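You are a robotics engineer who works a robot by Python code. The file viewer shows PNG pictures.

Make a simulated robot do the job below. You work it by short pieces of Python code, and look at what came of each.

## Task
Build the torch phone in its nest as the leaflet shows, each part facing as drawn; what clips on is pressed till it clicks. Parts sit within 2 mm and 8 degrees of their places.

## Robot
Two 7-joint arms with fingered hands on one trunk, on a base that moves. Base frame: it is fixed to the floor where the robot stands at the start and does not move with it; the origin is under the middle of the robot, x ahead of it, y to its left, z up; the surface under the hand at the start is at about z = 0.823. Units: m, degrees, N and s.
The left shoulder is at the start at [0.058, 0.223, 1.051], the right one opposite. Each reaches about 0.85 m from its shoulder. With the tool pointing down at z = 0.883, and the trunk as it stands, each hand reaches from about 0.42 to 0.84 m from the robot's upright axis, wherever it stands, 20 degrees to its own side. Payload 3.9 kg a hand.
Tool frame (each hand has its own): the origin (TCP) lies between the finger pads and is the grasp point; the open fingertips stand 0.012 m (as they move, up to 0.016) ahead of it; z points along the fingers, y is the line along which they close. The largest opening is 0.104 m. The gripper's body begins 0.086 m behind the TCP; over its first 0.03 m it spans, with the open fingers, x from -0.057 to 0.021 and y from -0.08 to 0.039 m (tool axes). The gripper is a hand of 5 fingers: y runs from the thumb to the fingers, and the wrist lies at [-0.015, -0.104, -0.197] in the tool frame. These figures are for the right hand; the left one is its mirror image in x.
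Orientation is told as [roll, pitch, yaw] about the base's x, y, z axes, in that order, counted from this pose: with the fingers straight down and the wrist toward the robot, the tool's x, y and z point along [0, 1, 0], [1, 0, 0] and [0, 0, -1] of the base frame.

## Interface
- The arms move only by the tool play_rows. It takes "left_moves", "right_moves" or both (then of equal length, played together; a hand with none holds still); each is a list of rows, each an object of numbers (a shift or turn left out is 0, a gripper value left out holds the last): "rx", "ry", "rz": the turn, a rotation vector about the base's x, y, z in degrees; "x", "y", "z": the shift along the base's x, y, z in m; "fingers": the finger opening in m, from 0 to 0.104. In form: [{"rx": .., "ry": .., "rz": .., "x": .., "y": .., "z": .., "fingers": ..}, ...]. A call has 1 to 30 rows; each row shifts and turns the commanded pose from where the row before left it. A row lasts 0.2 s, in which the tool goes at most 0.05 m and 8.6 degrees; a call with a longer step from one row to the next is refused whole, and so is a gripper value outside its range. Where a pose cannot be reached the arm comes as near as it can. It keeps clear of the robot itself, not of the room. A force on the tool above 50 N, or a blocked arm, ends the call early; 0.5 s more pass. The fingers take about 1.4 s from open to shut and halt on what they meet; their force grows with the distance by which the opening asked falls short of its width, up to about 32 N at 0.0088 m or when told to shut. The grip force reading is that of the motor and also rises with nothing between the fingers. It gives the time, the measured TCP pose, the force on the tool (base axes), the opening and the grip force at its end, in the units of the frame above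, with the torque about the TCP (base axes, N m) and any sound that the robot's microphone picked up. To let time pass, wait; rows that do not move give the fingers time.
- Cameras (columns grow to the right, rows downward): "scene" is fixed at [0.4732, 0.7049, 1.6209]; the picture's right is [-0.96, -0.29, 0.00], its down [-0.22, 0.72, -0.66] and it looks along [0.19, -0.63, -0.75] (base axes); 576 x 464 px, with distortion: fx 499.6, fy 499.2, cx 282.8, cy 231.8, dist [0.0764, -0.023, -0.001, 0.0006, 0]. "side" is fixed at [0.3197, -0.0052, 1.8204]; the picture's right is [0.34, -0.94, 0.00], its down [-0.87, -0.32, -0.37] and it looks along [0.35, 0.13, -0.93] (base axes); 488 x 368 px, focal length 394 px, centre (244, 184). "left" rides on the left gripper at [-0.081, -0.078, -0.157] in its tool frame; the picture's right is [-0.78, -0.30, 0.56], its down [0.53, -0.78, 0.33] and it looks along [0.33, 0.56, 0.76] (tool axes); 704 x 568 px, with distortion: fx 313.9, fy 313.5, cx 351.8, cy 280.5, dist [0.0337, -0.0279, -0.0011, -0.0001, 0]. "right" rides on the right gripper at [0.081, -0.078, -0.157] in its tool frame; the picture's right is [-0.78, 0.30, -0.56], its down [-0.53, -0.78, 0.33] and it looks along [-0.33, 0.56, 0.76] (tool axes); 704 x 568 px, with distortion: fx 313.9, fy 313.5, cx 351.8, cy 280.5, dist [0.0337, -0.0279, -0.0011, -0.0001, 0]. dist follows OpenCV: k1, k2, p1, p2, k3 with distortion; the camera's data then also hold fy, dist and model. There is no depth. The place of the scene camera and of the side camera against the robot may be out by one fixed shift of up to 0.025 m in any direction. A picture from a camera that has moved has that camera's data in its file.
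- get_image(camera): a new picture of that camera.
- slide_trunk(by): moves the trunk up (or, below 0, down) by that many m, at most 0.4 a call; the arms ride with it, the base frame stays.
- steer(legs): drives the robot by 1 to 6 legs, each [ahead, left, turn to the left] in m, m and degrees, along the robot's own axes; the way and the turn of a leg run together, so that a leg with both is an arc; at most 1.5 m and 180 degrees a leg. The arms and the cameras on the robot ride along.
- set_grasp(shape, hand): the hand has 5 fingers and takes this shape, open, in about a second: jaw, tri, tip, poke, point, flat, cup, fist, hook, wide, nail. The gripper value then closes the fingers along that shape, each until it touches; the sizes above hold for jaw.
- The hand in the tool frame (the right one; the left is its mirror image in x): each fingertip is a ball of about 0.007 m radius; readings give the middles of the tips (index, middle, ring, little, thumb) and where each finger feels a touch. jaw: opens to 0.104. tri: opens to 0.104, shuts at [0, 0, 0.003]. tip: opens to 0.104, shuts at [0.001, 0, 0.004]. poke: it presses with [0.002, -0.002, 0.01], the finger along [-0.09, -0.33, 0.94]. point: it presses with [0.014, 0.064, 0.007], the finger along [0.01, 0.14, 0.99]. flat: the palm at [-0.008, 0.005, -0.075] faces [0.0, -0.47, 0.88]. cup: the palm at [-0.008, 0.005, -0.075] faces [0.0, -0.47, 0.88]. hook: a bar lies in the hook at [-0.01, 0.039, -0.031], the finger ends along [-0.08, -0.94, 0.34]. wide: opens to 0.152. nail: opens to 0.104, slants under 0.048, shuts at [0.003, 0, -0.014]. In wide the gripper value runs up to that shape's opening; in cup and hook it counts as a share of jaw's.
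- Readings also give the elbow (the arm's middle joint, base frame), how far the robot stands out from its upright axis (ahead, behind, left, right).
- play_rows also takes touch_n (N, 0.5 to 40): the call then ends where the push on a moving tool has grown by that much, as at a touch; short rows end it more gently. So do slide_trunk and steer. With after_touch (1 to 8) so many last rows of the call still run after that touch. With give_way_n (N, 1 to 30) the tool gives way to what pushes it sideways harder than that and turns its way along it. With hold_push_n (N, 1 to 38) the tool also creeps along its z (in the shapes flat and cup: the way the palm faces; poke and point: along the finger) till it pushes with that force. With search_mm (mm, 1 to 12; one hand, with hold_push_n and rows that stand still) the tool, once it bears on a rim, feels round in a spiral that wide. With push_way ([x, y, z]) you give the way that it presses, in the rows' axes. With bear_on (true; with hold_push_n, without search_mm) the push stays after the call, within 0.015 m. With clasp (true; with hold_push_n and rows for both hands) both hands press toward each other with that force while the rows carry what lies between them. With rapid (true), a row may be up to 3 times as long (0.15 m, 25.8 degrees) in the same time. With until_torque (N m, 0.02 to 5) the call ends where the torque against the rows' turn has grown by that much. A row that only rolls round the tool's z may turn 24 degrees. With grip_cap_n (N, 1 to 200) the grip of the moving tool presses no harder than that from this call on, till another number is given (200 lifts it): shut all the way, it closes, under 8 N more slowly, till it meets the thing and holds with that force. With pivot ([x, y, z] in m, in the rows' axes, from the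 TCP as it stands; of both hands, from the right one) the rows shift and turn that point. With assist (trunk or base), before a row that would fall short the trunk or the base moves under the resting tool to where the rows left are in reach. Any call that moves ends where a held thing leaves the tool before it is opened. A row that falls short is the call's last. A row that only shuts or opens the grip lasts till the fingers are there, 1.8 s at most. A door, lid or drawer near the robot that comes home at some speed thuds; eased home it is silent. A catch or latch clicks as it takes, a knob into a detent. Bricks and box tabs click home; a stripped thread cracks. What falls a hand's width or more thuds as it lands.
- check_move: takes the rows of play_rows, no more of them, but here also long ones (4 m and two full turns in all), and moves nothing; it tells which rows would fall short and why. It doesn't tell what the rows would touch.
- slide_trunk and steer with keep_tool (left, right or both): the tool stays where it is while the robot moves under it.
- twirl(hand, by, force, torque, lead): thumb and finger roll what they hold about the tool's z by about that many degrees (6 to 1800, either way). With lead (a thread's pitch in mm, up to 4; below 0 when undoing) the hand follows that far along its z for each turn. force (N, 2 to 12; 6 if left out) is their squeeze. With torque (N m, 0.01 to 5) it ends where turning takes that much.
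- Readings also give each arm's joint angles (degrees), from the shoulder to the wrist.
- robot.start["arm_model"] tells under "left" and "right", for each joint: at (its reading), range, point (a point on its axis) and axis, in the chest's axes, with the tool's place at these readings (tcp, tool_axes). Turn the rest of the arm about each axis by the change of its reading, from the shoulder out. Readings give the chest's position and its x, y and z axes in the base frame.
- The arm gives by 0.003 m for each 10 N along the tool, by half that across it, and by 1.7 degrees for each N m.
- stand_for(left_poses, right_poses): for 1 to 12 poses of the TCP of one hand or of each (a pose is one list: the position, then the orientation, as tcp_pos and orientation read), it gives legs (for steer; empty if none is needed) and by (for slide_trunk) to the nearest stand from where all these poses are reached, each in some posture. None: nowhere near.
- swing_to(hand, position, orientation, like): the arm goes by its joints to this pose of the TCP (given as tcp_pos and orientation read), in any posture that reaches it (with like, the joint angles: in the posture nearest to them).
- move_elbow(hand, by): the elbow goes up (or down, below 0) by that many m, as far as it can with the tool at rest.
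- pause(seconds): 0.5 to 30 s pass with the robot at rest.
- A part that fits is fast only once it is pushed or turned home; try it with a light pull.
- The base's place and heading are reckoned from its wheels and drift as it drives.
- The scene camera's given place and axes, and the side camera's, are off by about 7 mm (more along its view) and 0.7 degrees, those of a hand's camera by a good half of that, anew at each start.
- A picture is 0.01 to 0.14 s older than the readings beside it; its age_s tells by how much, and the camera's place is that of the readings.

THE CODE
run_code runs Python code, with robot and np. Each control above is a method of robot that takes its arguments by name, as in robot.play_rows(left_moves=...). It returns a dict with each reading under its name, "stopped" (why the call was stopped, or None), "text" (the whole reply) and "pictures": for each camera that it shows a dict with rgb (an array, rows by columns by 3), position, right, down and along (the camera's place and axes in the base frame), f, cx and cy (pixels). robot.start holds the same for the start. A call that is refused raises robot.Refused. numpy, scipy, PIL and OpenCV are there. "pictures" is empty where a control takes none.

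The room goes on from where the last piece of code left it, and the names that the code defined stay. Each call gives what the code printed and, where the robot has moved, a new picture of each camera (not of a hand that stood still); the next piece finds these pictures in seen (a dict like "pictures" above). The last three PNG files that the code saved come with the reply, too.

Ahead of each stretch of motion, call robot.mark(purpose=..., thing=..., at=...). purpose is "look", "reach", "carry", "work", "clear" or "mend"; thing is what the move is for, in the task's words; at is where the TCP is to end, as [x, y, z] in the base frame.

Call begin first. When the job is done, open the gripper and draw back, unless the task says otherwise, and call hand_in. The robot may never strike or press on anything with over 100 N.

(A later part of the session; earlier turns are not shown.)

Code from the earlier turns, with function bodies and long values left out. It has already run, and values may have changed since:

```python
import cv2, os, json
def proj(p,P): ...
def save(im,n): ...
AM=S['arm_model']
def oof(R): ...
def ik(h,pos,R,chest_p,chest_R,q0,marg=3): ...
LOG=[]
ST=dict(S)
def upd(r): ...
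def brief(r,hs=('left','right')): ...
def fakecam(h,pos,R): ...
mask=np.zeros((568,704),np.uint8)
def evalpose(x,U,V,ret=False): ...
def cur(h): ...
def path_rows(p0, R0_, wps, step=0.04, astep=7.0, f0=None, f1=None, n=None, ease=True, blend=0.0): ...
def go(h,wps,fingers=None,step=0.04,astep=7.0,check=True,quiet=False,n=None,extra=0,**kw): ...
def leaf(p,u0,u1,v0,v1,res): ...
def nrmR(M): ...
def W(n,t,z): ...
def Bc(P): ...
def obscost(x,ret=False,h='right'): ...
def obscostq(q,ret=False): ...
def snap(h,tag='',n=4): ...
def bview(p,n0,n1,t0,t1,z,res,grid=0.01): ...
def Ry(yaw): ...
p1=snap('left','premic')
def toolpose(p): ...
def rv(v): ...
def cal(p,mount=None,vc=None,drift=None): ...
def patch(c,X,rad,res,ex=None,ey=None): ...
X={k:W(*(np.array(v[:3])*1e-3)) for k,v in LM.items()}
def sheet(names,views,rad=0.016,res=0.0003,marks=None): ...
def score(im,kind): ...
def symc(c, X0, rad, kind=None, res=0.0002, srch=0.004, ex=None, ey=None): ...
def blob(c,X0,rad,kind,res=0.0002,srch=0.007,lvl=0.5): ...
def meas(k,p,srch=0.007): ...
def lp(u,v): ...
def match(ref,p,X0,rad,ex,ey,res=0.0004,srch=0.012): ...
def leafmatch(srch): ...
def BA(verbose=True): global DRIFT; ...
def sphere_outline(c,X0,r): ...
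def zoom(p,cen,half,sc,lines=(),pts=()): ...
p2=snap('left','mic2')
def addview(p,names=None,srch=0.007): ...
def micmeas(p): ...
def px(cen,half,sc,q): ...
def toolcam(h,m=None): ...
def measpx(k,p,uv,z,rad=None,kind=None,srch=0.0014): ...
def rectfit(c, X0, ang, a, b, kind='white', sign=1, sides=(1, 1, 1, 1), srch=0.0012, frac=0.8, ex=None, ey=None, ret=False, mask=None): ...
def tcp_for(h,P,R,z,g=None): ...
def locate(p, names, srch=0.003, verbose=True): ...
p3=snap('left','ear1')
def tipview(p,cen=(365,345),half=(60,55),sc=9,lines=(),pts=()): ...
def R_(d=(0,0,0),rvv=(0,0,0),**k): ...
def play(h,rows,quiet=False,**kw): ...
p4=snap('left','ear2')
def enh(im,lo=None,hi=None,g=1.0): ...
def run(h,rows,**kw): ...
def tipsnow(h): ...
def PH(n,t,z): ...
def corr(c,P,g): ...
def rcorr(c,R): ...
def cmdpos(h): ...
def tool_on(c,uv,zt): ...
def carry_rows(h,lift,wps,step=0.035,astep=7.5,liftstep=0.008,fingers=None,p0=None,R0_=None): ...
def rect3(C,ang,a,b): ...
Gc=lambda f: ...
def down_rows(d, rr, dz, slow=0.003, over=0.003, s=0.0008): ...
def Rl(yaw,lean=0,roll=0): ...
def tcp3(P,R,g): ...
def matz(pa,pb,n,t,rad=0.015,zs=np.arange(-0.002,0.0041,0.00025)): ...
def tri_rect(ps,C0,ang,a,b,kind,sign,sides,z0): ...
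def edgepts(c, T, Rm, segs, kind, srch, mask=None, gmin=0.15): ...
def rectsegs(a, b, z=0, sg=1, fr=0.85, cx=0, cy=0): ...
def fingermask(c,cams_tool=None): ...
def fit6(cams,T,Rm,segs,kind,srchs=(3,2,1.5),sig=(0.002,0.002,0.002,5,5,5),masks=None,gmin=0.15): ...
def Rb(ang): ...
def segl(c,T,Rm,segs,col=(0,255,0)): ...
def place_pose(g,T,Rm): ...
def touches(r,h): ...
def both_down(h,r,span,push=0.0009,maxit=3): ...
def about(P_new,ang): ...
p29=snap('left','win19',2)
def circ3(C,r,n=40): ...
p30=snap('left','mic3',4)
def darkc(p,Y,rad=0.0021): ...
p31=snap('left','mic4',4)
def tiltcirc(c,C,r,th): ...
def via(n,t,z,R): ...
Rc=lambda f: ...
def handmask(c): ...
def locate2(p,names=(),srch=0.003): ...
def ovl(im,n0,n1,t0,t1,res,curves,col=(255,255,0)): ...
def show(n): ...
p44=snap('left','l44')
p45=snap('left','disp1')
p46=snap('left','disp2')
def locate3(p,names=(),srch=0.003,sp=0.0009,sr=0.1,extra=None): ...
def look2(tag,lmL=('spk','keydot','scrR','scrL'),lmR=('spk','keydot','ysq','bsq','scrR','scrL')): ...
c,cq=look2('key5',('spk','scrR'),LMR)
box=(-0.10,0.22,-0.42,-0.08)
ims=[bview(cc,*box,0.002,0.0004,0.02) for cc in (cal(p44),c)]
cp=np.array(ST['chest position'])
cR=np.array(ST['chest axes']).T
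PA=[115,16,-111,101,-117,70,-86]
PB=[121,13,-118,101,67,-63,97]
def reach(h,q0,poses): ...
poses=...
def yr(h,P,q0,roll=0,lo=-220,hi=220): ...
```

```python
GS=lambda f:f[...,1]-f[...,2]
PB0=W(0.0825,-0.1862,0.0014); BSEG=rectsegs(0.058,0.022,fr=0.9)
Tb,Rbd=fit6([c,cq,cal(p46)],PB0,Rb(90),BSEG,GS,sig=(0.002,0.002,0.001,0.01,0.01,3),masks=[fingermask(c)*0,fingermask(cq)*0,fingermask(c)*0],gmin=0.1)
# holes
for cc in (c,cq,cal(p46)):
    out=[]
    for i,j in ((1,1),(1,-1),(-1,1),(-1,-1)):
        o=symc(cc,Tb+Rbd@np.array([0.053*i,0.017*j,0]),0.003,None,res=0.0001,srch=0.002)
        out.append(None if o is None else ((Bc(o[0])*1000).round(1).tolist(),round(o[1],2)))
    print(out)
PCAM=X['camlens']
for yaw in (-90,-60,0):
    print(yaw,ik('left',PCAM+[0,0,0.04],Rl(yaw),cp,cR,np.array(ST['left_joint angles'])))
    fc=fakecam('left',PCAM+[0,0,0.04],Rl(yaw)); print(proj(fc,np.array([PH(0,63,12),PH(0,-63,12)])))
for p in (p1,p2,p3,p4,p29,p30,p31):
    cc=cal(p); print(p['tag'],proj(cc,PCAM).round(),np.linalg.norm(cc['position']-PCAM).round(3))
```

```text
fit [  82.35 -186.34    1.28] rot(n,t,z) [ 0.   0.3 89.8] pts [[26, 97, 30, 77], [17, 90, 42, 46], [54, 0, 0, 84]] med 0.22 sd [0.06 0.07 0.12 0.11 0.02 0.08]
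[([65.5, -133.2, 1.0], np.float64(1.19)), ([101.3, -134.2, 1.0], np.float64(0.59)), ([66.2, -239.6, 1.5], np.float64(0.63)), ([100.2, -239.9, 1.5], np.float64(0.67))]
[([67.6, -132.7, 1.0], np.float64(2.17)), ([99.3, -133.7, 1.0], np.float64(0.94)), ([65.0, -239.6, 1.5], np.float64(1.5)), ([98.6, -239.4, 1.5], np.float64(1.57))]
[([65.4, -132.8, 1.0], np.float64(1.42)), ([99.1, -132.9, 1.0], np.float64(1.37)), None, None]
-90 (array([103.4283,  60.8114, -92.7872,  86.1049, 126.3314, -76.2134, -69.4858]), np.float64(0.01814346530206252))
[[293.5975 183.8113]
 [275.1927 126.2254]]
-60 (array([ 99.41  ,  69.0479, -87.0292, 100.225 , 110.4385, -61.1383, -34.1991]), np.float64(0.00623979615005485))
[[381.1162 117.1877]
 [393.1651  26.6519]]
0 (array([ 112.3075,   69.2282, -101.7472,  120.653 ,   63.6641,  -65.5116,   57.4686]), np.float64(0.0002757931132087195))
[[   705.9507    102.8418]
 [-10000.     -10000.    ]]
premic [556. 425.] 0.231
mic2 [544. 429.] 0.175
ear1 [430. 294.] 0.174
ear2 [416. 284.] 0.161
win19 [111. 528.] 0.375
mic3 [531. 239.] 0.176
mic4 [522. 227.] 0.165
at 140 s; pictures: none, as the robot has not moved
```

```python
rowsI=[]
for k,z,half in (('camlens',0.0122,0.012),('motor',0.0102,0.012),('led',0.0105,0.012)):
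    b=Bc(X[k]); cand=[]
    for p in LOG:
        if p.get('cam') is None or p.get('pre'): continue
        try: cc=cal(p)
        except Exception as e: continue
        u_=proj(cc,X[k])
        if 15<u_[0]<688 and 15<u_[1]<552 and not handmask(cc)[int(u_[1]),int(u_[0])]: cand.append((np.linalg.norm(cc['position']-X[k]),p['id']))
    cand.sort(); print(k,[(round(a,3),i,LOG[i]['tag']) for a,i in cand[:8]])
    rowsI.append(np.hstack([bview(cal(LOG[i]),b[0]-half,b[0]+half,b[1]-half,b[1]+half,z,0.00008,0.005) for a,i in cand[:6]]))
save(np.vstack(rowsI),'a.png')
```

```text
camlens [(np.float64(0.149), 58, 'mic9'), (np.float64(0.149), 59, 'mic10'), (np.float64(0.149), 60, 'mic11'), (np.float64(0.155), 57, 'mic8'), (np.float64(0.161), 12, 'ear3'), (np.float64(0.161), 11, 'ear2'), (np.float64(0.163), 54, 'mic6'), (np.float64(0.163), 53, 'mic5')]
motor [(np.float64(0.179), 28, 'win5'), (np.float64(0.186), 36, 'win12'), (np.float64(0.188), 29, 'win6'), (np.float64(0.191), 11, 'ear2'), (np.float64(0.191), 12, 'ear3'), (np.float64(0.192), 23, 'win2'), (np.float64(0.193), 30, 'win7'), (np.float64(0.197), 57, 'mic8')]
led [(np.float64(0.218), 55, 'mic7'), (np.float64(0.268), 54, 'mic6'), (np.float64(0.268), 53, 'mic5'), (np.float64(0.269), 6, 'premic'), (np.float64(0.27), 52, 'mic4'), (np.float64(0.277), 50, 'mic3'), (np.float64(0.426), 56, 'mic7'), (np.float64(0.426), 15, 'ear4')]
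at 140 s; pictures: a.png
```

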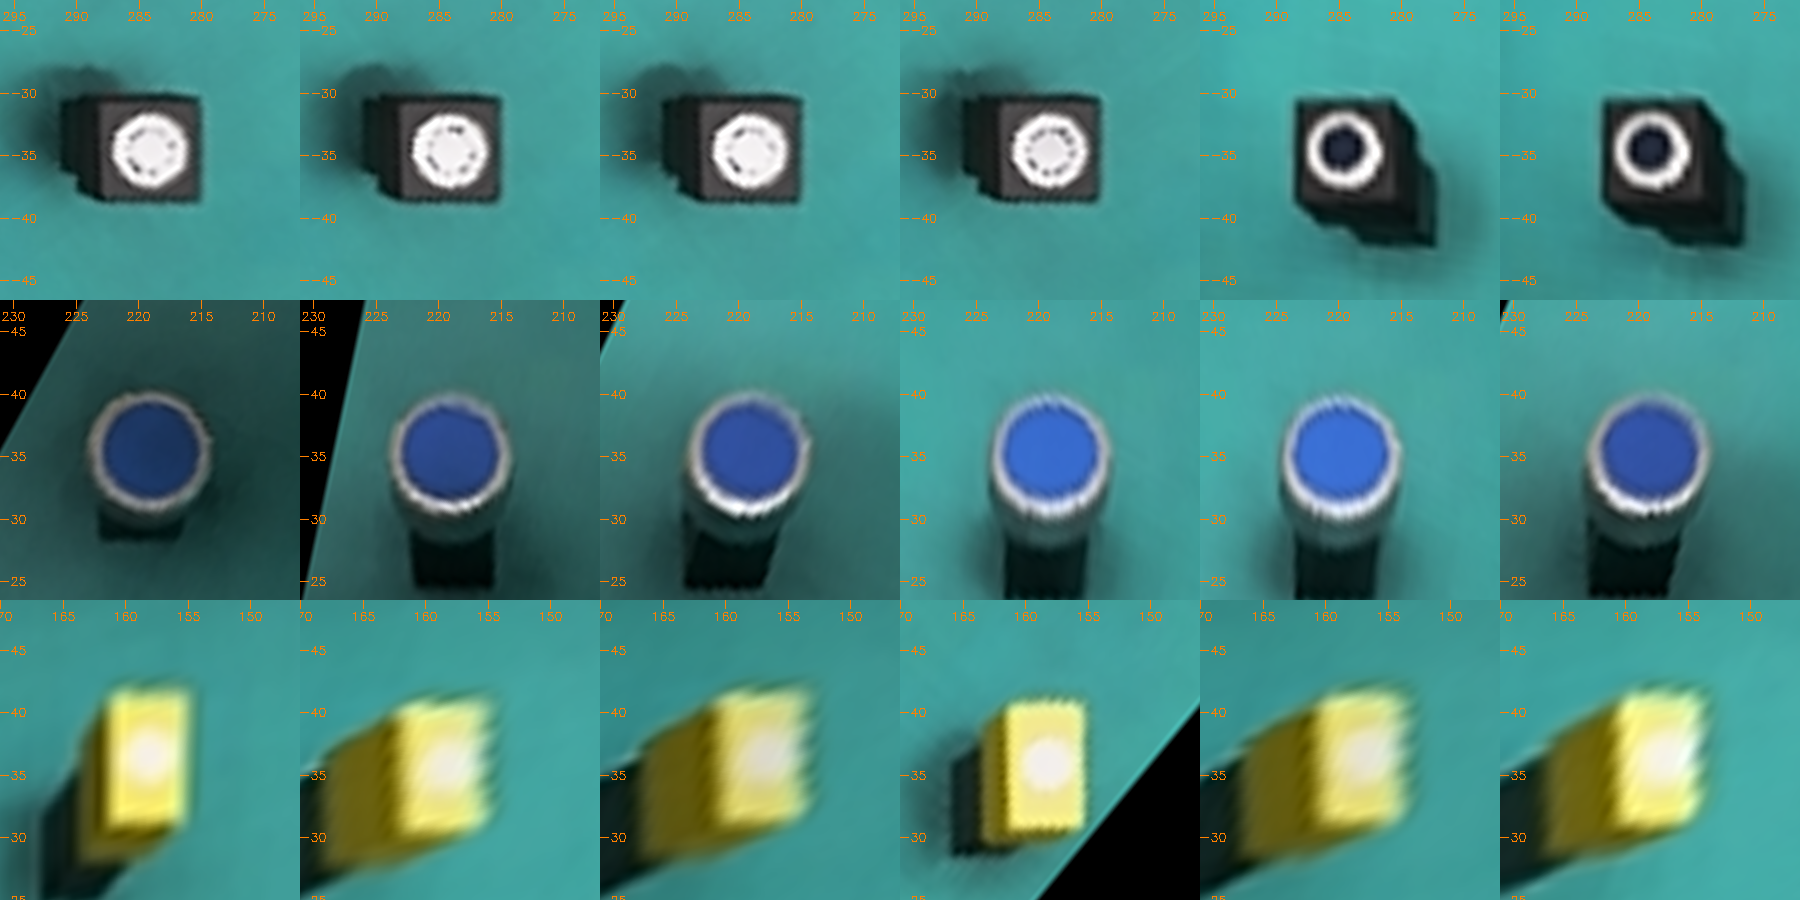

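```python
GCL=np.array([0.0026,-0.0018,-0.0072]); GCR=GCL*[-1,1,1]
RgR=Rl(-0.2,0.3,22); PGB=W(0.08235,-0.1912,0.0002)
tgR=tcp3(PGB+[0,0,0.011],RgR,GCR)
RwL=Rl(-90,0.3,-22); tgL=tcp3(PCAM+[0,0,0.035],RwL,GCL)
fc=fakecam('left',tgL,RwL); print(proj(fc,np.array([PH(0,63,12),PH(0,-63,12),PB0])))
pl_,Rl_=cur('left')
rowsL=carry_rows('left',0.014,[(tcp3(W(-0.012,0.05,0.06),Rl(-25,0.3,-22),GCL),Rl(-25,0.3,-22)),(tgL,RwL)],fingers=0.014,astep=8.0,step=0.045)
n_=len(rowsL); print(n_)
pr_,Rr_=cur('right')
rowsR=[R_(fingers=0.047)]*2+path_rows(pr_,Rr_,[(tcp3(PGB+[0,0,0.04],RgR,GCR),RgR),(tgR,RgR)],n=n_-2,f1=0.047)
c_=robot.check_move(left_moves=rowsL,right_moves=rowsR); print(c_['text'])
```

```text
[[268.4298 180.1096]
 [253.8633 121.5054]
 [194.7556 110.3809]]
15
right hand would fall short: row 4, 5, 6, 7, 8, 9, 10, 11, 12 (row 4: joint 3, 5 at its end (1 is at the shoulder); short by 0.003 m and 2.0 degrees; another posture of the arm reaches the last pose; with assist the robot looks for a place from which the rows are in reach)
left fingertips at the last pose, as now bent (base frame): [[0.702, 0.345, 0.876], [0.735, 0.364, 0.908], [0.754, 0.36, 0.909], [0.766, 0.355, 0.91], [0.725, 0.397, 0.878]]
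right fingertips at the last pose, as now bent (base frame): [[0.702, -0.125, 0.829], [0.697, -0.14, 0.821], [0.69, -0.156, 0.819], [0.68, -0.174, 0.831], [0.591, -0.086, 0.827]]
at 140 s; pictures: scene, side
```

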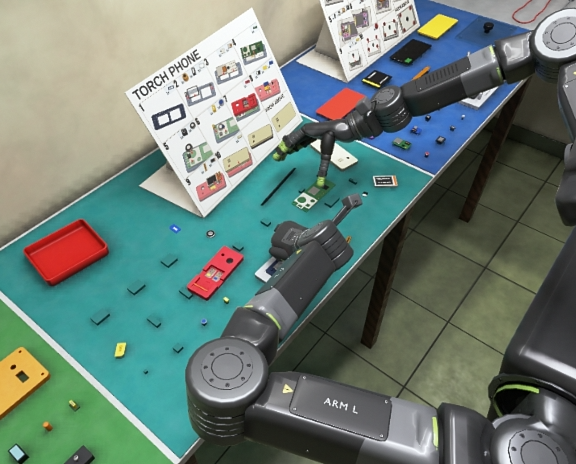

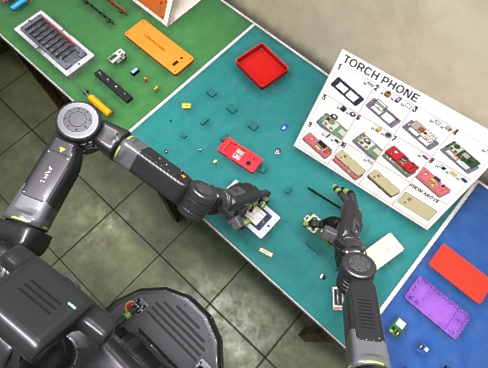

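```python
robot.mark(purpose='reach',thing='camera',at=tgL.tolist())
r=run('left',rowsL)
robot.mark(purpose='reach',thing='board',at=tcp3(PGB,RgR,GCR).tolist())
r=upd(robot.set_grasp(shape='nail',hand='right')); brief(r,('right',))
r=upd(robot.swing_to(hand='right',position=tcp3(PGB+[0,0,0.06],RgR,GCR).tolist(),orientation=oof(RgR).tolist(),like=[107,51,-111,95,-107,36,-116])); brief(r)
print(np.array(r['right_fingertips'])*1000)
```

```text
t=143.0 stopped=None
 left p=[0.7083, 0.3706, 0.8623] o=[-22.0, -0.8, -112.4] F=[0.1, -0.4, -0.2] T=[0.03, 0.02, 0.0] gap=0.0142 gf=0.0 q=[96.5, 49.1, -87.2, 66.9, 130.4, -95.9, -63.6]
 left joints allow a turn about the tool's z of: [30.0, -220.0]
 bench [-40.9 282.4  39.3] tips [[-3.4, 13.4, -13.8], [-3.3, -15.7, -14.1]]
t=143.9 stopped=None
 right p=[0.6739, -0.0804, 0.9162] o=[43.6, -5.8, -22.1] F=[-0.3, 0.8, 0.4] T=[0.01, -0.03, -0.02] gap=0.1035 gf=0.1 q=[134.4, 40.6, -146.5, 94.6, -155.1, -5.6, -37.8]
t=146.2 stopped=None
 left p=[0.7084, 0.3703, 0.8619] o=[-22.0, -0.5, -112.5] F=[0.8, -0.5, 0.2] T=[0.01, 0.0, 0.01] gap=0.0142 gf=0.1 q=[95.7, 48.8, -87.0, 66.4, 130.0, -95.8, -63.7]
 right p=[0.645, -0.1104, 0.8777] o=[22.0, -0.3, -22.8] F=[-0.1, -0.4, -0.1] T=[-0.02, -0.02, 0.01] gap=0.1043 gf=0.1 q=[110.2, 51.6, -105.5, 96.2, -101.9, 42.8, -119.4]
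[[ -0.5  58.5   1.6]
 [ -8.9  -4.8 -47.3]
 [-25.2  -6.7 -55.3]
 [-35.9  -8.9 -62.6]
 [ -0.4 -60.    1.5]]
at 146 s; pictures: scene, right, left, side
```

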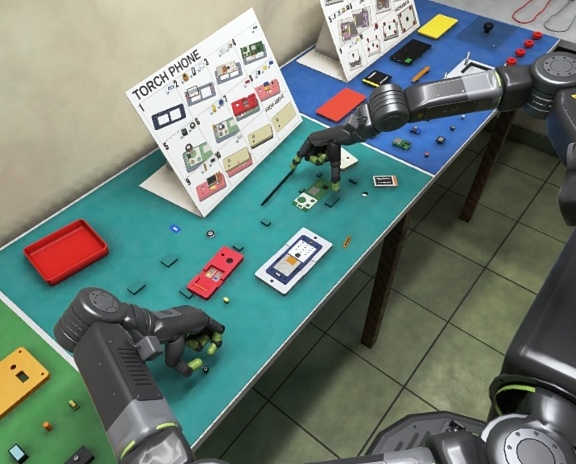

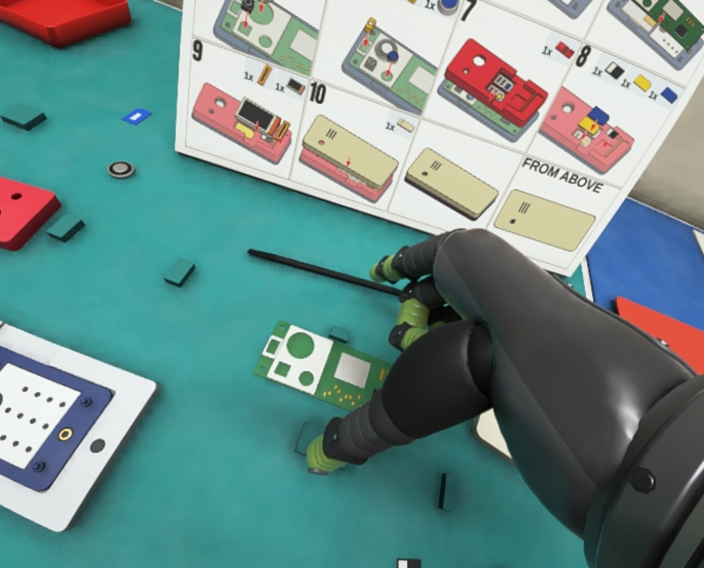

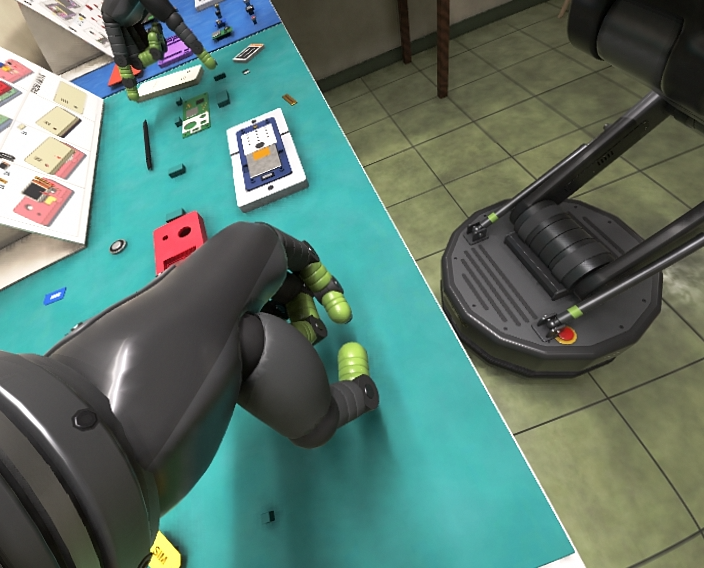

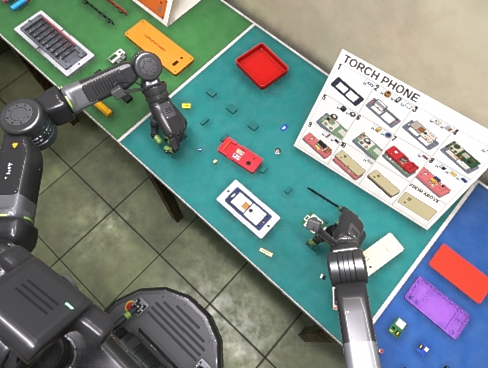

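```python
q51=snap('right','brd0'); cq=locate3(q51,['spk','scrR'])
Tb,Rbd=fit6([cq],W(0.08235,-0.18635,0.0013),Rb(89.8),BSEG,GS,sig=(0.002,0.002,0.0001,0.01,0.01,3),masks=[fingermask(cq)*0|cv2.dilate(mask,np.ones((9,9),np.uint8))],gmin=0.1)
rows=path_rows(cq['tpos'],cq['tR'],[(tgR,RgR)],n=6,f1=0.045)
r=run('right',rows)
q52=snap('right','brd1'); cq=locate3(q52,['spk','scrR'])
print('corner at',Bc(cq['tpos']+cq['tR']@GCR)*1000, rcorr(cq,RgR))
tc=toolcam('right'); T=np.array(q52['fingertips'])
L=segl(cq,Tb,Rbd,BSEG)+[(sphere_outline(tc,T[i],r_),(255,0,255)) for i,r_ in((0,0.007),(4,0.008))]+[(proj(cq,rect3(W(0.1093,-0.1748,0.0062),90,0.0075,0.004)),(255,255,0))]
save(zoom(cq,(330,345),(100,80),6,L),'a.png')
```

```text
locate3 ['spk', 'scrR'] 190 [-0.2   0.62  0.53 -0.03  0.12 -0.04] sd [0.11 0.09 0.3 ] lm res [0.1 0.  0.6 0. ] tcp [  83.9  -185.73   55.  ]
 fit [  82.01 -186.37    1.38] rot(n,t,z) [-0.  -0.  89.7] pts [[35, 54, 0, 67]] med 0.23 sd [0.2  0.13 0.5  0.02 0.02 0.18]
t=147.9 stopped=None
 right p=[0.6448, -0.1091, 0.8281] o=[21.9, 0.0, -22.3] F=[0.2, -0.2, 0.2] T=[0.01, -0.01, 0.01] gap=0.0447 gf=0.1 q=[104.6, 51.0, -106.7, 95.2, -107.1, 37.9, -117.4]
 right joints allow a turn about the tool's z of: [140.0, -10.0]
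 bench [  84.  -185.     5.1] tips [[1.4, 29.1, -13.2], [0.9, -29.2, -14.8]]
locate3 ['spk', 'scrR'] 201 [ 0.46  0.21  0.56 -0.06 -0.11 -0.12] sd [0.1  0.13 0.38] lm res [ 0.2 -0.1  0.6  0.3] tcp [  84.15 -184.74    5.32]
corner at [  82.3358 -189.8429   11.0138] [-0.0215 -0.1269 -0.2876]
at 148 s; pictures: scene, right, side, a.png
```

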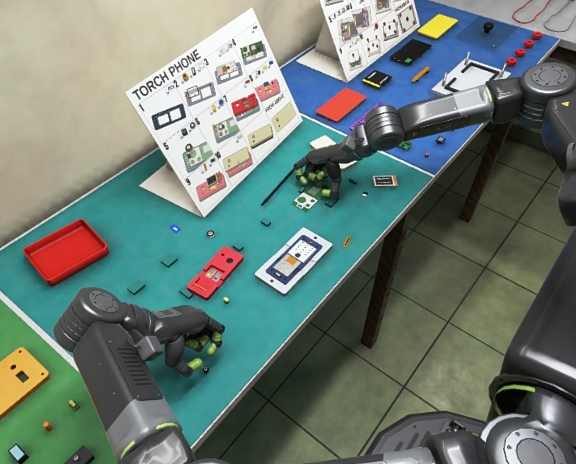

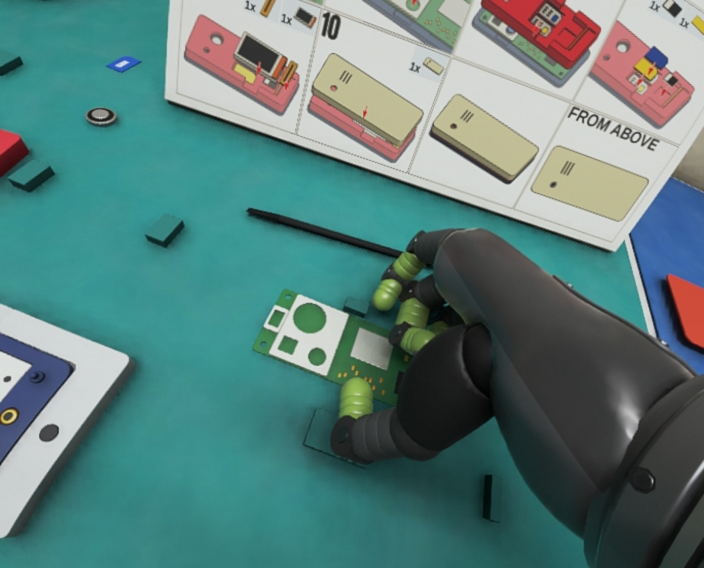

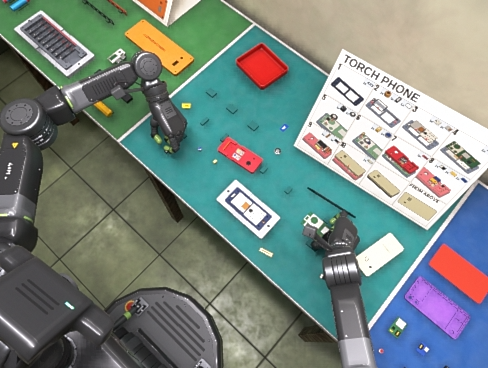

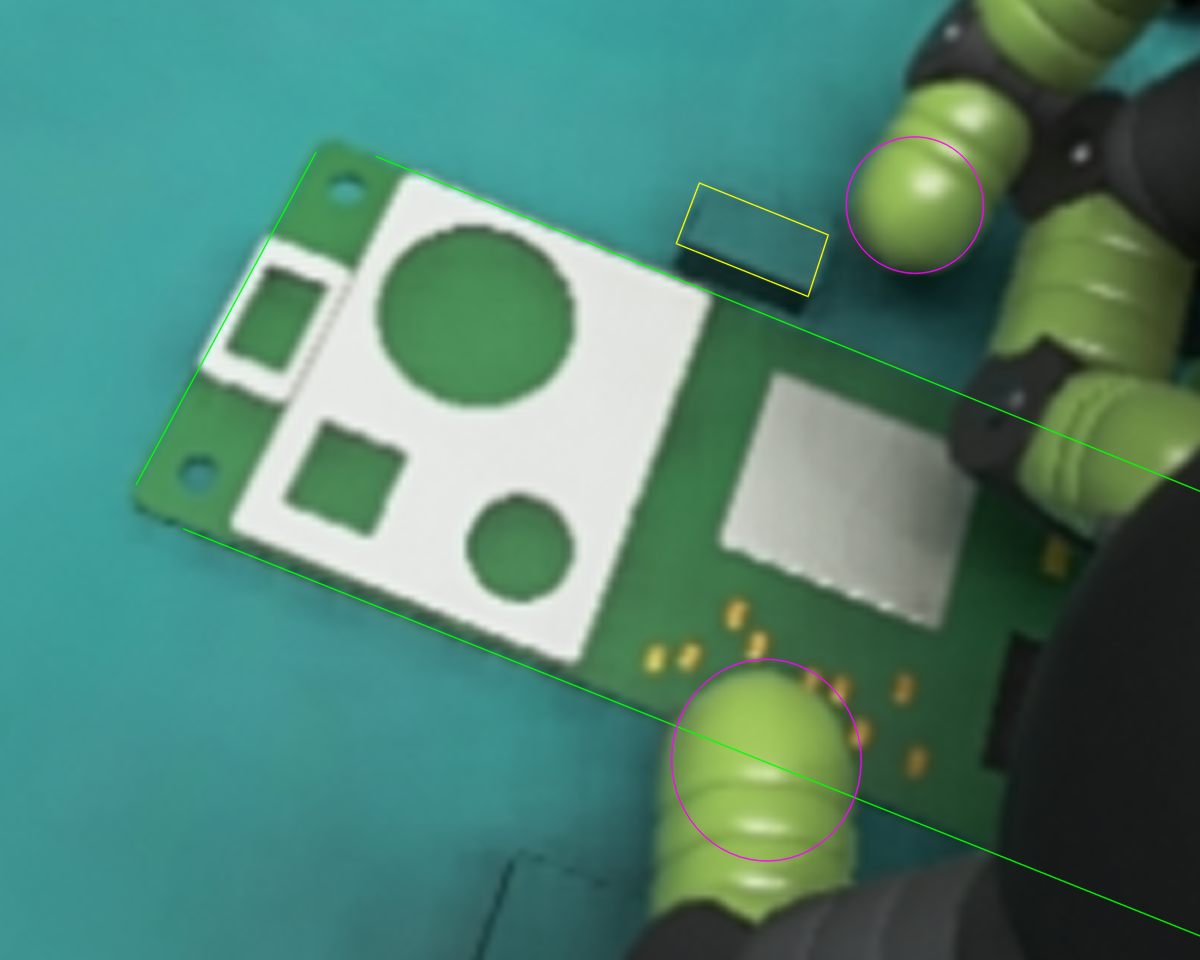

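```python
PGB=W(0.0822,-0.1587,0.0002)
cz=cq['tpos']+cq['tR']@GCR
d=PGB+[0,0,0.008]-cz
robot.mark(purpose='reach',thing='board',at=tcp3(PGB,RgR,GCR).tolist())
r=play('right',[R_([d[0]*0.45,d[1]*0.45,0]),R_([d[0]*0.45,d[1]*0.45,d[2]*0.3],rcorr(cq,RgR)),R_([d[0]*0.1,d[1]*0.1,d[2]*0.7])])
q53=snap('right','brd2'); cq=locate3(q53,['spk','scrR'])
Tb,Rbd=fit6([cq],W(0.08235,-0.18635,0.0013),Rb(89.8),BSEG,GS,sig=(0.002,0.002,0.0001,0.01,0.01,3),masks=[cv2.dilate(mask,np.ones((9,9),np.uint8))|(fingermask(cq)*0)],gmin=0.1)
print('corner at',Bc(cq['tpos']+cq['tR']@GCR)*1000, rcorr(cq,RgR))
T=np.array(q53['fingertips']); print([(Bc(cq['tpos']+cq['tR']@T[i])*1000).round(1) for i in (0,4)])
L=segl(cq,Tb,Rbd,BSEG)+[(proj(cq,rect3(W(0.1093,-0.1748,0.0062),90,0.0075,0.004)),(255,255,0))]
save(zoom(cq,(340,365),(90,90),6,L),'a.png')
```

```text
t=149.0 stopped=None
 right p=[0.6577, -0.0805, 0.8246] o=[22.3, -0.5, -23.0] F=[0.4, -0.6, -0.4] T=[-0.01, 0.0, 0.01] gap=0.0449 gf=0.2 q=[103.6, 47.5, -105.8, 96.1, -112.8, 39.2, -109.6]
 right joints allow a turn about the tool's z of: [140.0, -20.0]
 bench [  85.  -153.7    1.6] tips [[1.4, 29.1, -13.2], [0.9, -29.2, -14.8]]
locate3 ['spk', 'scrR'] 202 [ 0.24  0.71  0.17 -0.04 -0.05  0.02] sd [0.08 0.07 0.31] lm res [ 0.1 -0.   0.4  0.2] tcp [  84.51 -153.55    2.56]
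 fit [  81.62 -186.28    2.85] rot(n,t,z) [-0.  -0.  89.8] pts [[40, 39, 0, 39]] med 0.18 sd [0.26 0.07 0.7  0.02 0.02 0.09]
corner at [  82.6224 -158.6709    8.2187] [-0.1757  0.3139  0.236 ]
[array([ 113.5, -157.5,   15.6]), array([  55.2, -158.1,   16.3])]
at 149 s; pictures: scene, right, side, a.png
```

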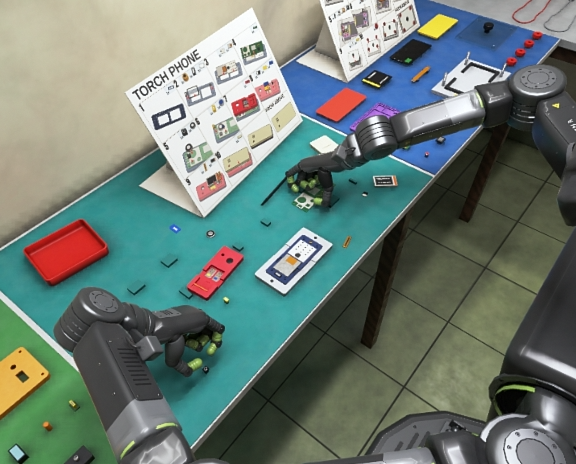

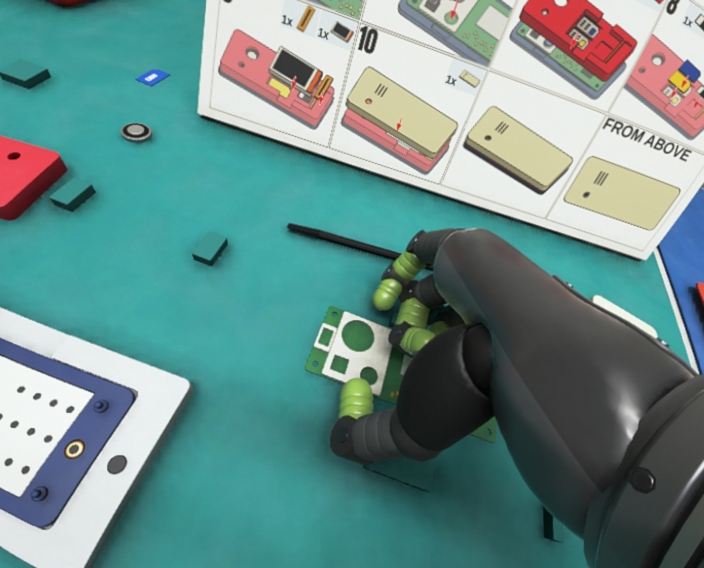

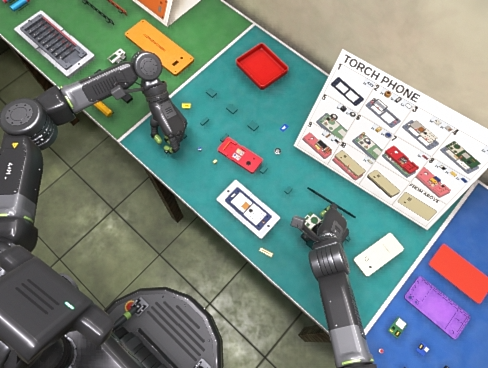

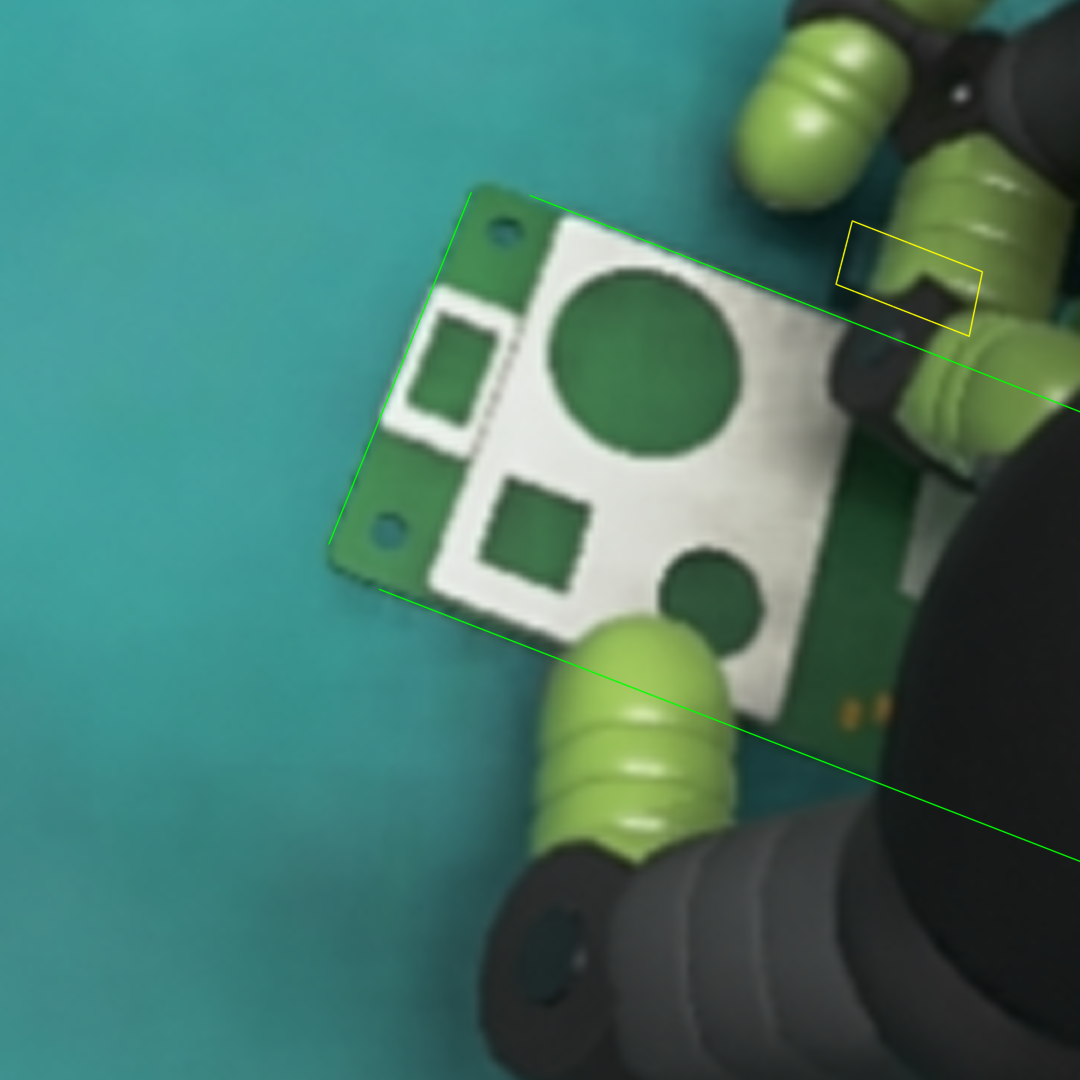

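```python
cz=cq['tpos']+cq['tR']@GCR; d=W(0.0820,-0.1590,0)-cz; d[2]=0
r=play('right',down_rows(d,rcorr(cq,RgR),0.008,slow=0.002,over=0.0025),touch_n=2.0)
print(touches(r,'right'))
r=both_down('right',r,0.05,push=0.0005)
brief(r,('right',))
```

```text
t=150.7 stopped=stopped in row 6 (right hand): the force on the tool changed by as much as was asked; the commanded pose now lies on the row's line, as far along as the tool got
 right p=[0.6551, -0.0825, 0.8178] o=[21.5, -0.2, -22.3] F=[-0.1, 0.4, 1.3] T=[0.02, 0.03, -0.02] gap=0.0448 gf=0.0 q=[103.0, 47.3, -106.2, 95.7, -113.0, 39.0, -110.5]
 right_touch: [-, -, -, -, [-0.0023, -0.0251, -0.0059]] | right joints allow a turn about the tool's z of: [140.0, -20.0] | stopped in row 6 (right hand): the force on the tool changed by as much as was asked; the commanded pose now lies on the row's line, as far along as the tool got
 bench [  83.3 -156.5   -5.2] tips [[1.4, 29.1, -13.2], [0.9, -29.2, -14.8]]
[None, None, None, None, [-0.0023, -0.0251, -0.0059]]
  lean -0.20 [21.8, 0.1, -22.4] [0.3, -0.4, 0.9] None [-0.0022, -0.0246, -0.0059]
  lean -0.40 [21.8, 0.1, -22.4] [-0.6, 0.5, 0.1] None None
  lean +0.00 [21.8, 0.0, -22.3] [-0.1, -0.5, 2.5] None [-0.0023, -0.0245, -0.0067]
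  lean -0.40 [21.6, 0.6, -22.1] [-0.1, -0.1, 1.8] [-0.0029, 0.0252, -0.0084] [-0.0027, -0.0247, -0.0072]
t=152.8 stopped=None
 right p=[0.6552, -0.0815, 0.8178] o=[21.6, 0.6, -22.1] F=[-0.1, -0.1, 1.8] T=[-0.01, 0.04, 0.05] gap=0.0445 gf=0.0 q=[103.1, 47.1, -106.2, 95.3, -111.4, 39.3, -111.5]
 right_touch: [[-0.0029, 0.0252, -0.0084], -, -, -, [-0.0027, -0.0247, -0.0072]] | right joints allow a turn about the tool's z of: [140.0, -20.0]
at 153 s; pictures: scene, right, side
```

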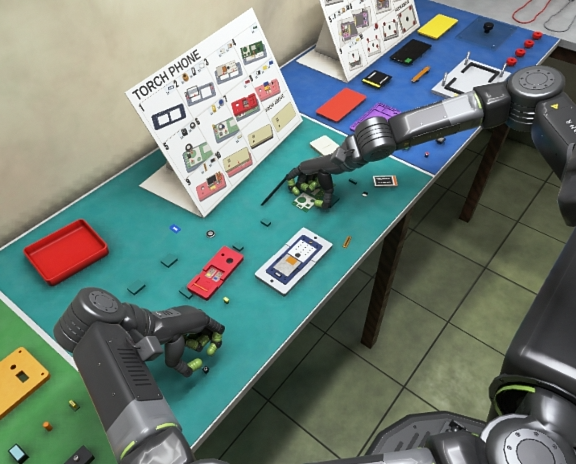

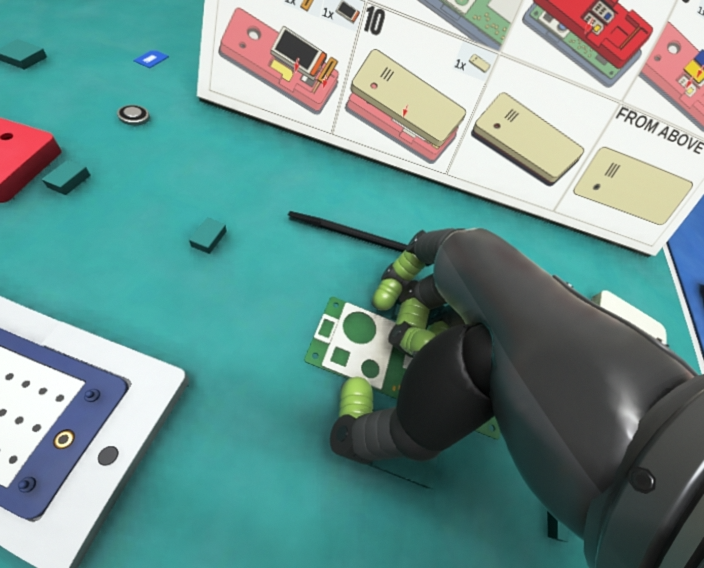

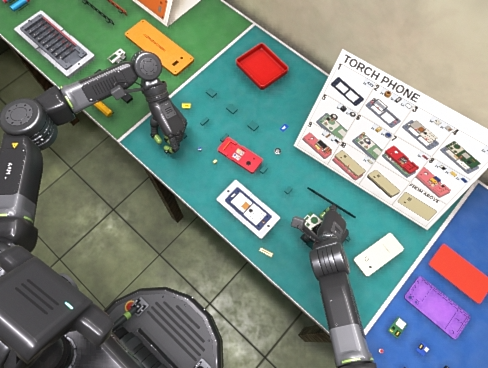

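```python
r=play('right',[R_(fingers=0.0)],grip_cap_n=3.5,hold_push_n=2.5,push_way=[0,0,-1]); print(touches(r,'right'))
q54=snap('right','brd3'); cq=locate3(q54,['spk','scrR'])
# bracket model from the earlier views
Bc_=lambda f:f[...,2]
BRS=rectsegs(0.0175,0.021)
cs_=[cal(q51),cal(q52),cal(q53),cal(p46),cal(p45)]
Tbr,Rbr=fit6(cs_,W(0.0823,-0.1565,0.0031),Rb(89.8),BRS,Rc,sig=(0.002,0.002,0.002,0.01,0.01,3),masks=[cv2.dilate(mask,np.ones((9,9),np.uint8))*(p['cam']=='right') for p in cs_],gmin=1.5)
for cc in cs_[:3]: print(rectfit(cc,Tbr,89.8,0.0175,0.021,Rc,1))
for cc in cs_[:3]:
    print([ (Bc(symc(cc,W(n_,t_,Bc(Tbr)[2]),rad,'red',res=0.0001,srch=0.0015)[0])*1000).round(2) for n_,t_,rad in ((0.091,-0.152,0.0115),(0.0702,-0.147,0.006),(0.070,-0.165,0.0065),(0.0825,-0.134,0.0045))])
```

```text
t=153.6 stopped=None
 right p=[0.6553, -0.082, 0.8162] o=[21.6, 0.5, -22.1] F=[-1.0, -0.1, 2.1] T=[-0.02, 0.0, 0.0] gap=0.0399 gf=2.9 q=[103.1, 47.1, -106.2, 95.3, -111.6, 39.3, -111.4]
 right_touch: [[-0.0038, 0.0209, -0.0083], -, -, -, [-0.0018, -0.0231, -0.0069]] | right joints allow a turn about the tool's z of: [140.0, -20.0]
 bench [  83.3 -156.    -6.8] tips [[2.1, 26.1, -13.9], [1.7, -28.2, -14.8]]
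[[-0.0038, 0.0209, -0.0083], None, None, None, [-0.0018, -0.0231, -0.0069]]
locate3 ['spk', 'scrR'] 214 [ 0.93  1.36  0.76 -0.03 -0.08 -0.17] sd [0.08 0.07 0.31] lm res [ 0.1 -0.1  0.5  0.3] tcp [  83.08 -155.37   -5.65]
 fit [  82.34 -155.7     2.95] rot(n,t,z) [ 0.  -0.  89.7] pts [[27, 28, 32, 25], [37, 35, 37, 31], [37, 15, 0, 30], [50, 40, 46, 39], [48, 42, 50, 38]] med 0.26 sd [0.05 0.06 0.1  0.02 0.03 0.14]
{'C': array([ 0.6544, -0.0814,  0.8259]), 'b': array([  82.3 , -155.76,    2.95]), 'ang': 89.61, 'size': array([34.92, 42.13]), 'n': [47, 46, 56, 46], 'rms': 0.16}
{'C': array([ 0.6544, -0.0811,  0.8259]), 'b': array([  82.21, -155.51,    2.95]), 'ang': 89.69, 'size': array([34.82, 41.95]), 'n': [55, 46, 55, 46], 'rms': 0.14}
{'C': array([ 0.6545, -0.0812,  0.8259]), 'b': array([  82.31, -155.57,    2.95]), 'ang': 89.65, 'size': array([34.69, 41.88]), 'n': [55, 28, 51, 46], 'rms': 0.25}
[array([  90.91, -151.28,    2.95]), array([  69.96, -146.2 ,    2.95]), array([  69.87, -164.17,    2.95]), array([  82.71, -133.21,    2.95])]
[array([  90.83, -151.03,    2.95]), array([  69.92, -145.95,    2.95]), array([  69.82, -163.86,    2.95]), array([  82.36, -132.99,    2.95])]
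[array([  90.87, -151.2 ,    2.95]), array([  69.92, -146.04,    2.95]), array([  69.88, -164.1 ,    2.95]), array([  82.99, -133.14,    2.95])]
at 154 s; pictures: scene, right, side
```

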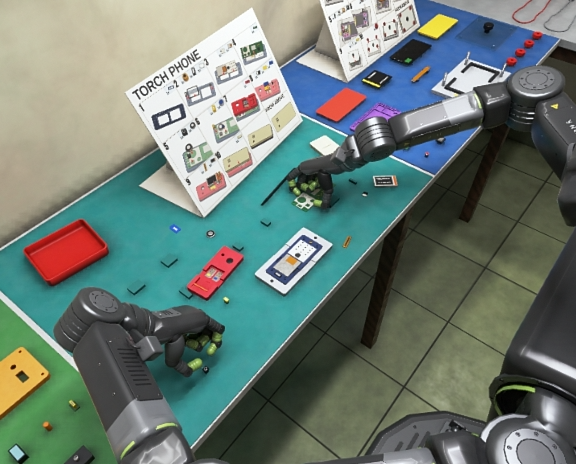

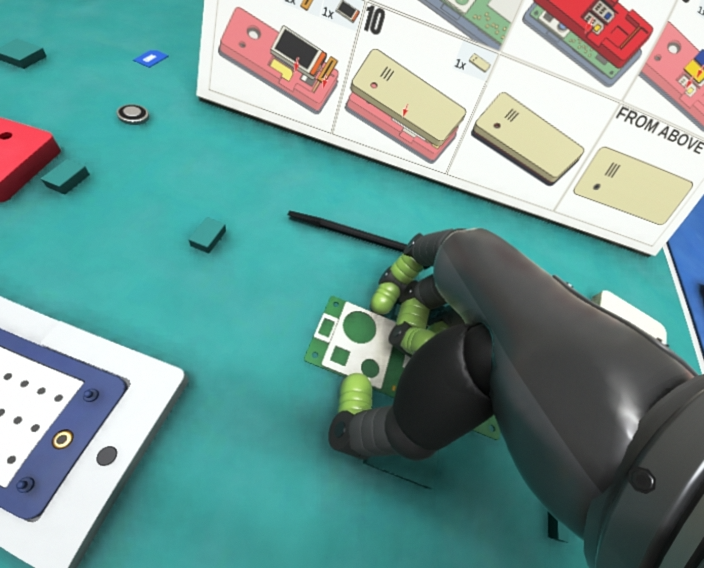

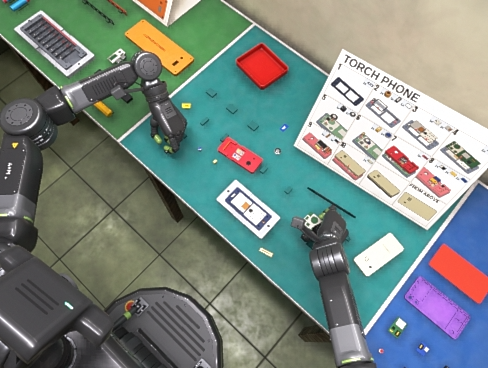

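```python
def circsegs(cx,cy,r,z,n,sg):
    th=np.linspace(0,2*np.pi,n+1); P=np.stack([cx+r*np.cos(th),cy+r*np.sin(th),np.full(n+1,z)],1)*1.0
    k=1/np.sqrt(np.cos(np.pi/n)); P[:,0]=cx+(P[:,0]-cx)*k; P[:,1]=cy+(P[:,1]-cy)*k
    return [(P[i]+(P[i+1]-P[i])*0.15,P[i+1]-(P[i+1]-P[i])*0.15,-sg) for i in range(n)]
ZB=0.0016
BM_=rectsegs(0.0175,0.021,ZB,1,0.85,0.0305,0)+circsegs(0.035,-0.0085,0.0103,ZB,12,-1)+circsegs(0.022,0.0125,0.0053,ZB,8,-1)+rectsegs(0.0046,0.0046,ZB,-1,0.7,0.040,0.0125)+rectsegs(0.0034,0.0054,ZB,-1,0.7,0.053,0)
def hm(cc): return handmask(cc) if cc['cam']=='left' else cv2.dilate(mask,np.ones((9,9),np.uint8))
def tipmask(cc):
    m=np.zeros(mask.shape,np.uint8); tc=toolcam(cc['cam']); T=np.array(cc['fingertips'])
    for i,r_ in ((0,0.008),(4,0.009),(1,0.014)): cv2.fillConvexPoly(m,np.round(sphere_outline(tc,T[i],r_)).astype(np.int32),1)
    return m|hm(cc)
Tb,Rbd=fit6([cq],W(0.0823,-0.1861,0.00135),Rb(89.7),BM_,Rc,sig=(0.002,0.002,0.00001,0.01,0.01,3),masks=[tipmask(cq)],gmin=1.5)
gB=(cq['tR'].T@(Tb-cq['tpos']),cq['tR'].T@Rbd); print(gB[0]*1000)
robot.mark(purpose='carry',thing='board',at=(PH(0,0,14.8)-cq['tR']@gB[0]).tolist())
r=play('right',[R_([0,0,0.003]),R_([0,0,0.003])]); print(touches(r,'right'))
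q55=snap('right','brd4'); cq=locate3(q55,['spk','scrR'])
Tn=cq['tpos']+cq['tR']@gB[0]; Rn=cq['tR']@gB[1]; print(Bc(Tn)*1000)
Tn2,Rn2=fit6([cq],Tn,Rn,BM_,Rc,sig=(0.002,0.002,0.002,5,5,3),masks=[tipmask(cq)],gmin=1.5)
save(np.vstack([zoom(cal(q54),(410,370),(120,80),5,segl(cal(q54),Tb,Rbd,BSEG)),zoom(cq,(410,370),(120,80),5,segl(cq,Tn,Rn,BSEG)+segl(cq,Tn,Rn,BM_,(255,0,0)))]),'a.png')
```

```text
fit [  82.16 -186.07    1.35] rot(n,t,z) [ 0.   0.  89.3] pts [[38, 15, 0, 25, 4, 4, 4, 4, 4, 3, 3, 4, 4, 4, 3, 3, 2, 0, 2, 1, 2, 3, 3, 3, 7, 7, 7, 7, 8, 5, 8, 5]] med 0.17 sd [0.15 0.06 0.02 0.02 0.02 0.22]
[-25.9802  -1.0337 -17.7869]
t=154.5 stopped=None
 right p=[0.6554, -0.0823, 0.8217] o=[21.6, 0.5, -22.1] F=[0.6, -0.9, 0.8] T=[0.01, -0.03, 0.0] gap=0.0371 gf=3.0 q=[103.6, 47.2, -105.9, 95.5, -110.9, 39.9, -111.8]
 right_touch: [[-0.0032, 0.023, -0.0078], -, -, -, [-0.0023, -0.0217, -0.0075]] | right joints allow a turn about the tool's z of: [140.0, -20.0]
 bench [  83.5 -156.2   -1.3] tips [[2.0, 26.0, -13.0], [1.7, -28.2, -14.8]]
[[-0.0032, 0.023, -0.0078], None, None, None, [-0.0023, -0.0217, -0.0075]]
locate3 ['spk', 'scrR'] 209 [ 0.61  1.17  0.56 -0.04 -0.02 -0.17] sd [0.08 0.07 0.32] lm res [ 0.1 -0.   0.4  0.3] tcp [  83.11 -155.28   -0.5 ]
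[  82.1697 -185.9805    6.4816]
 fit [  83.22 -186.07    3.21] rot(n,t,z) [-0.1 -3.2 89.9] pts [[37, 15, 10, 22, 4, 4, 4, 4, 3, 3, 3, 4, 4, 4, 3, 3, 2, 0, 2, 1, 2, 3, 3, 3, 7, 7, 7, 7, 8, 5, 8, 5]] med 0.15 sd [0.36 0.11 0.72 0.7  0.65 0.24]
at 155 s; pictures: scene, right, side, a.png
```

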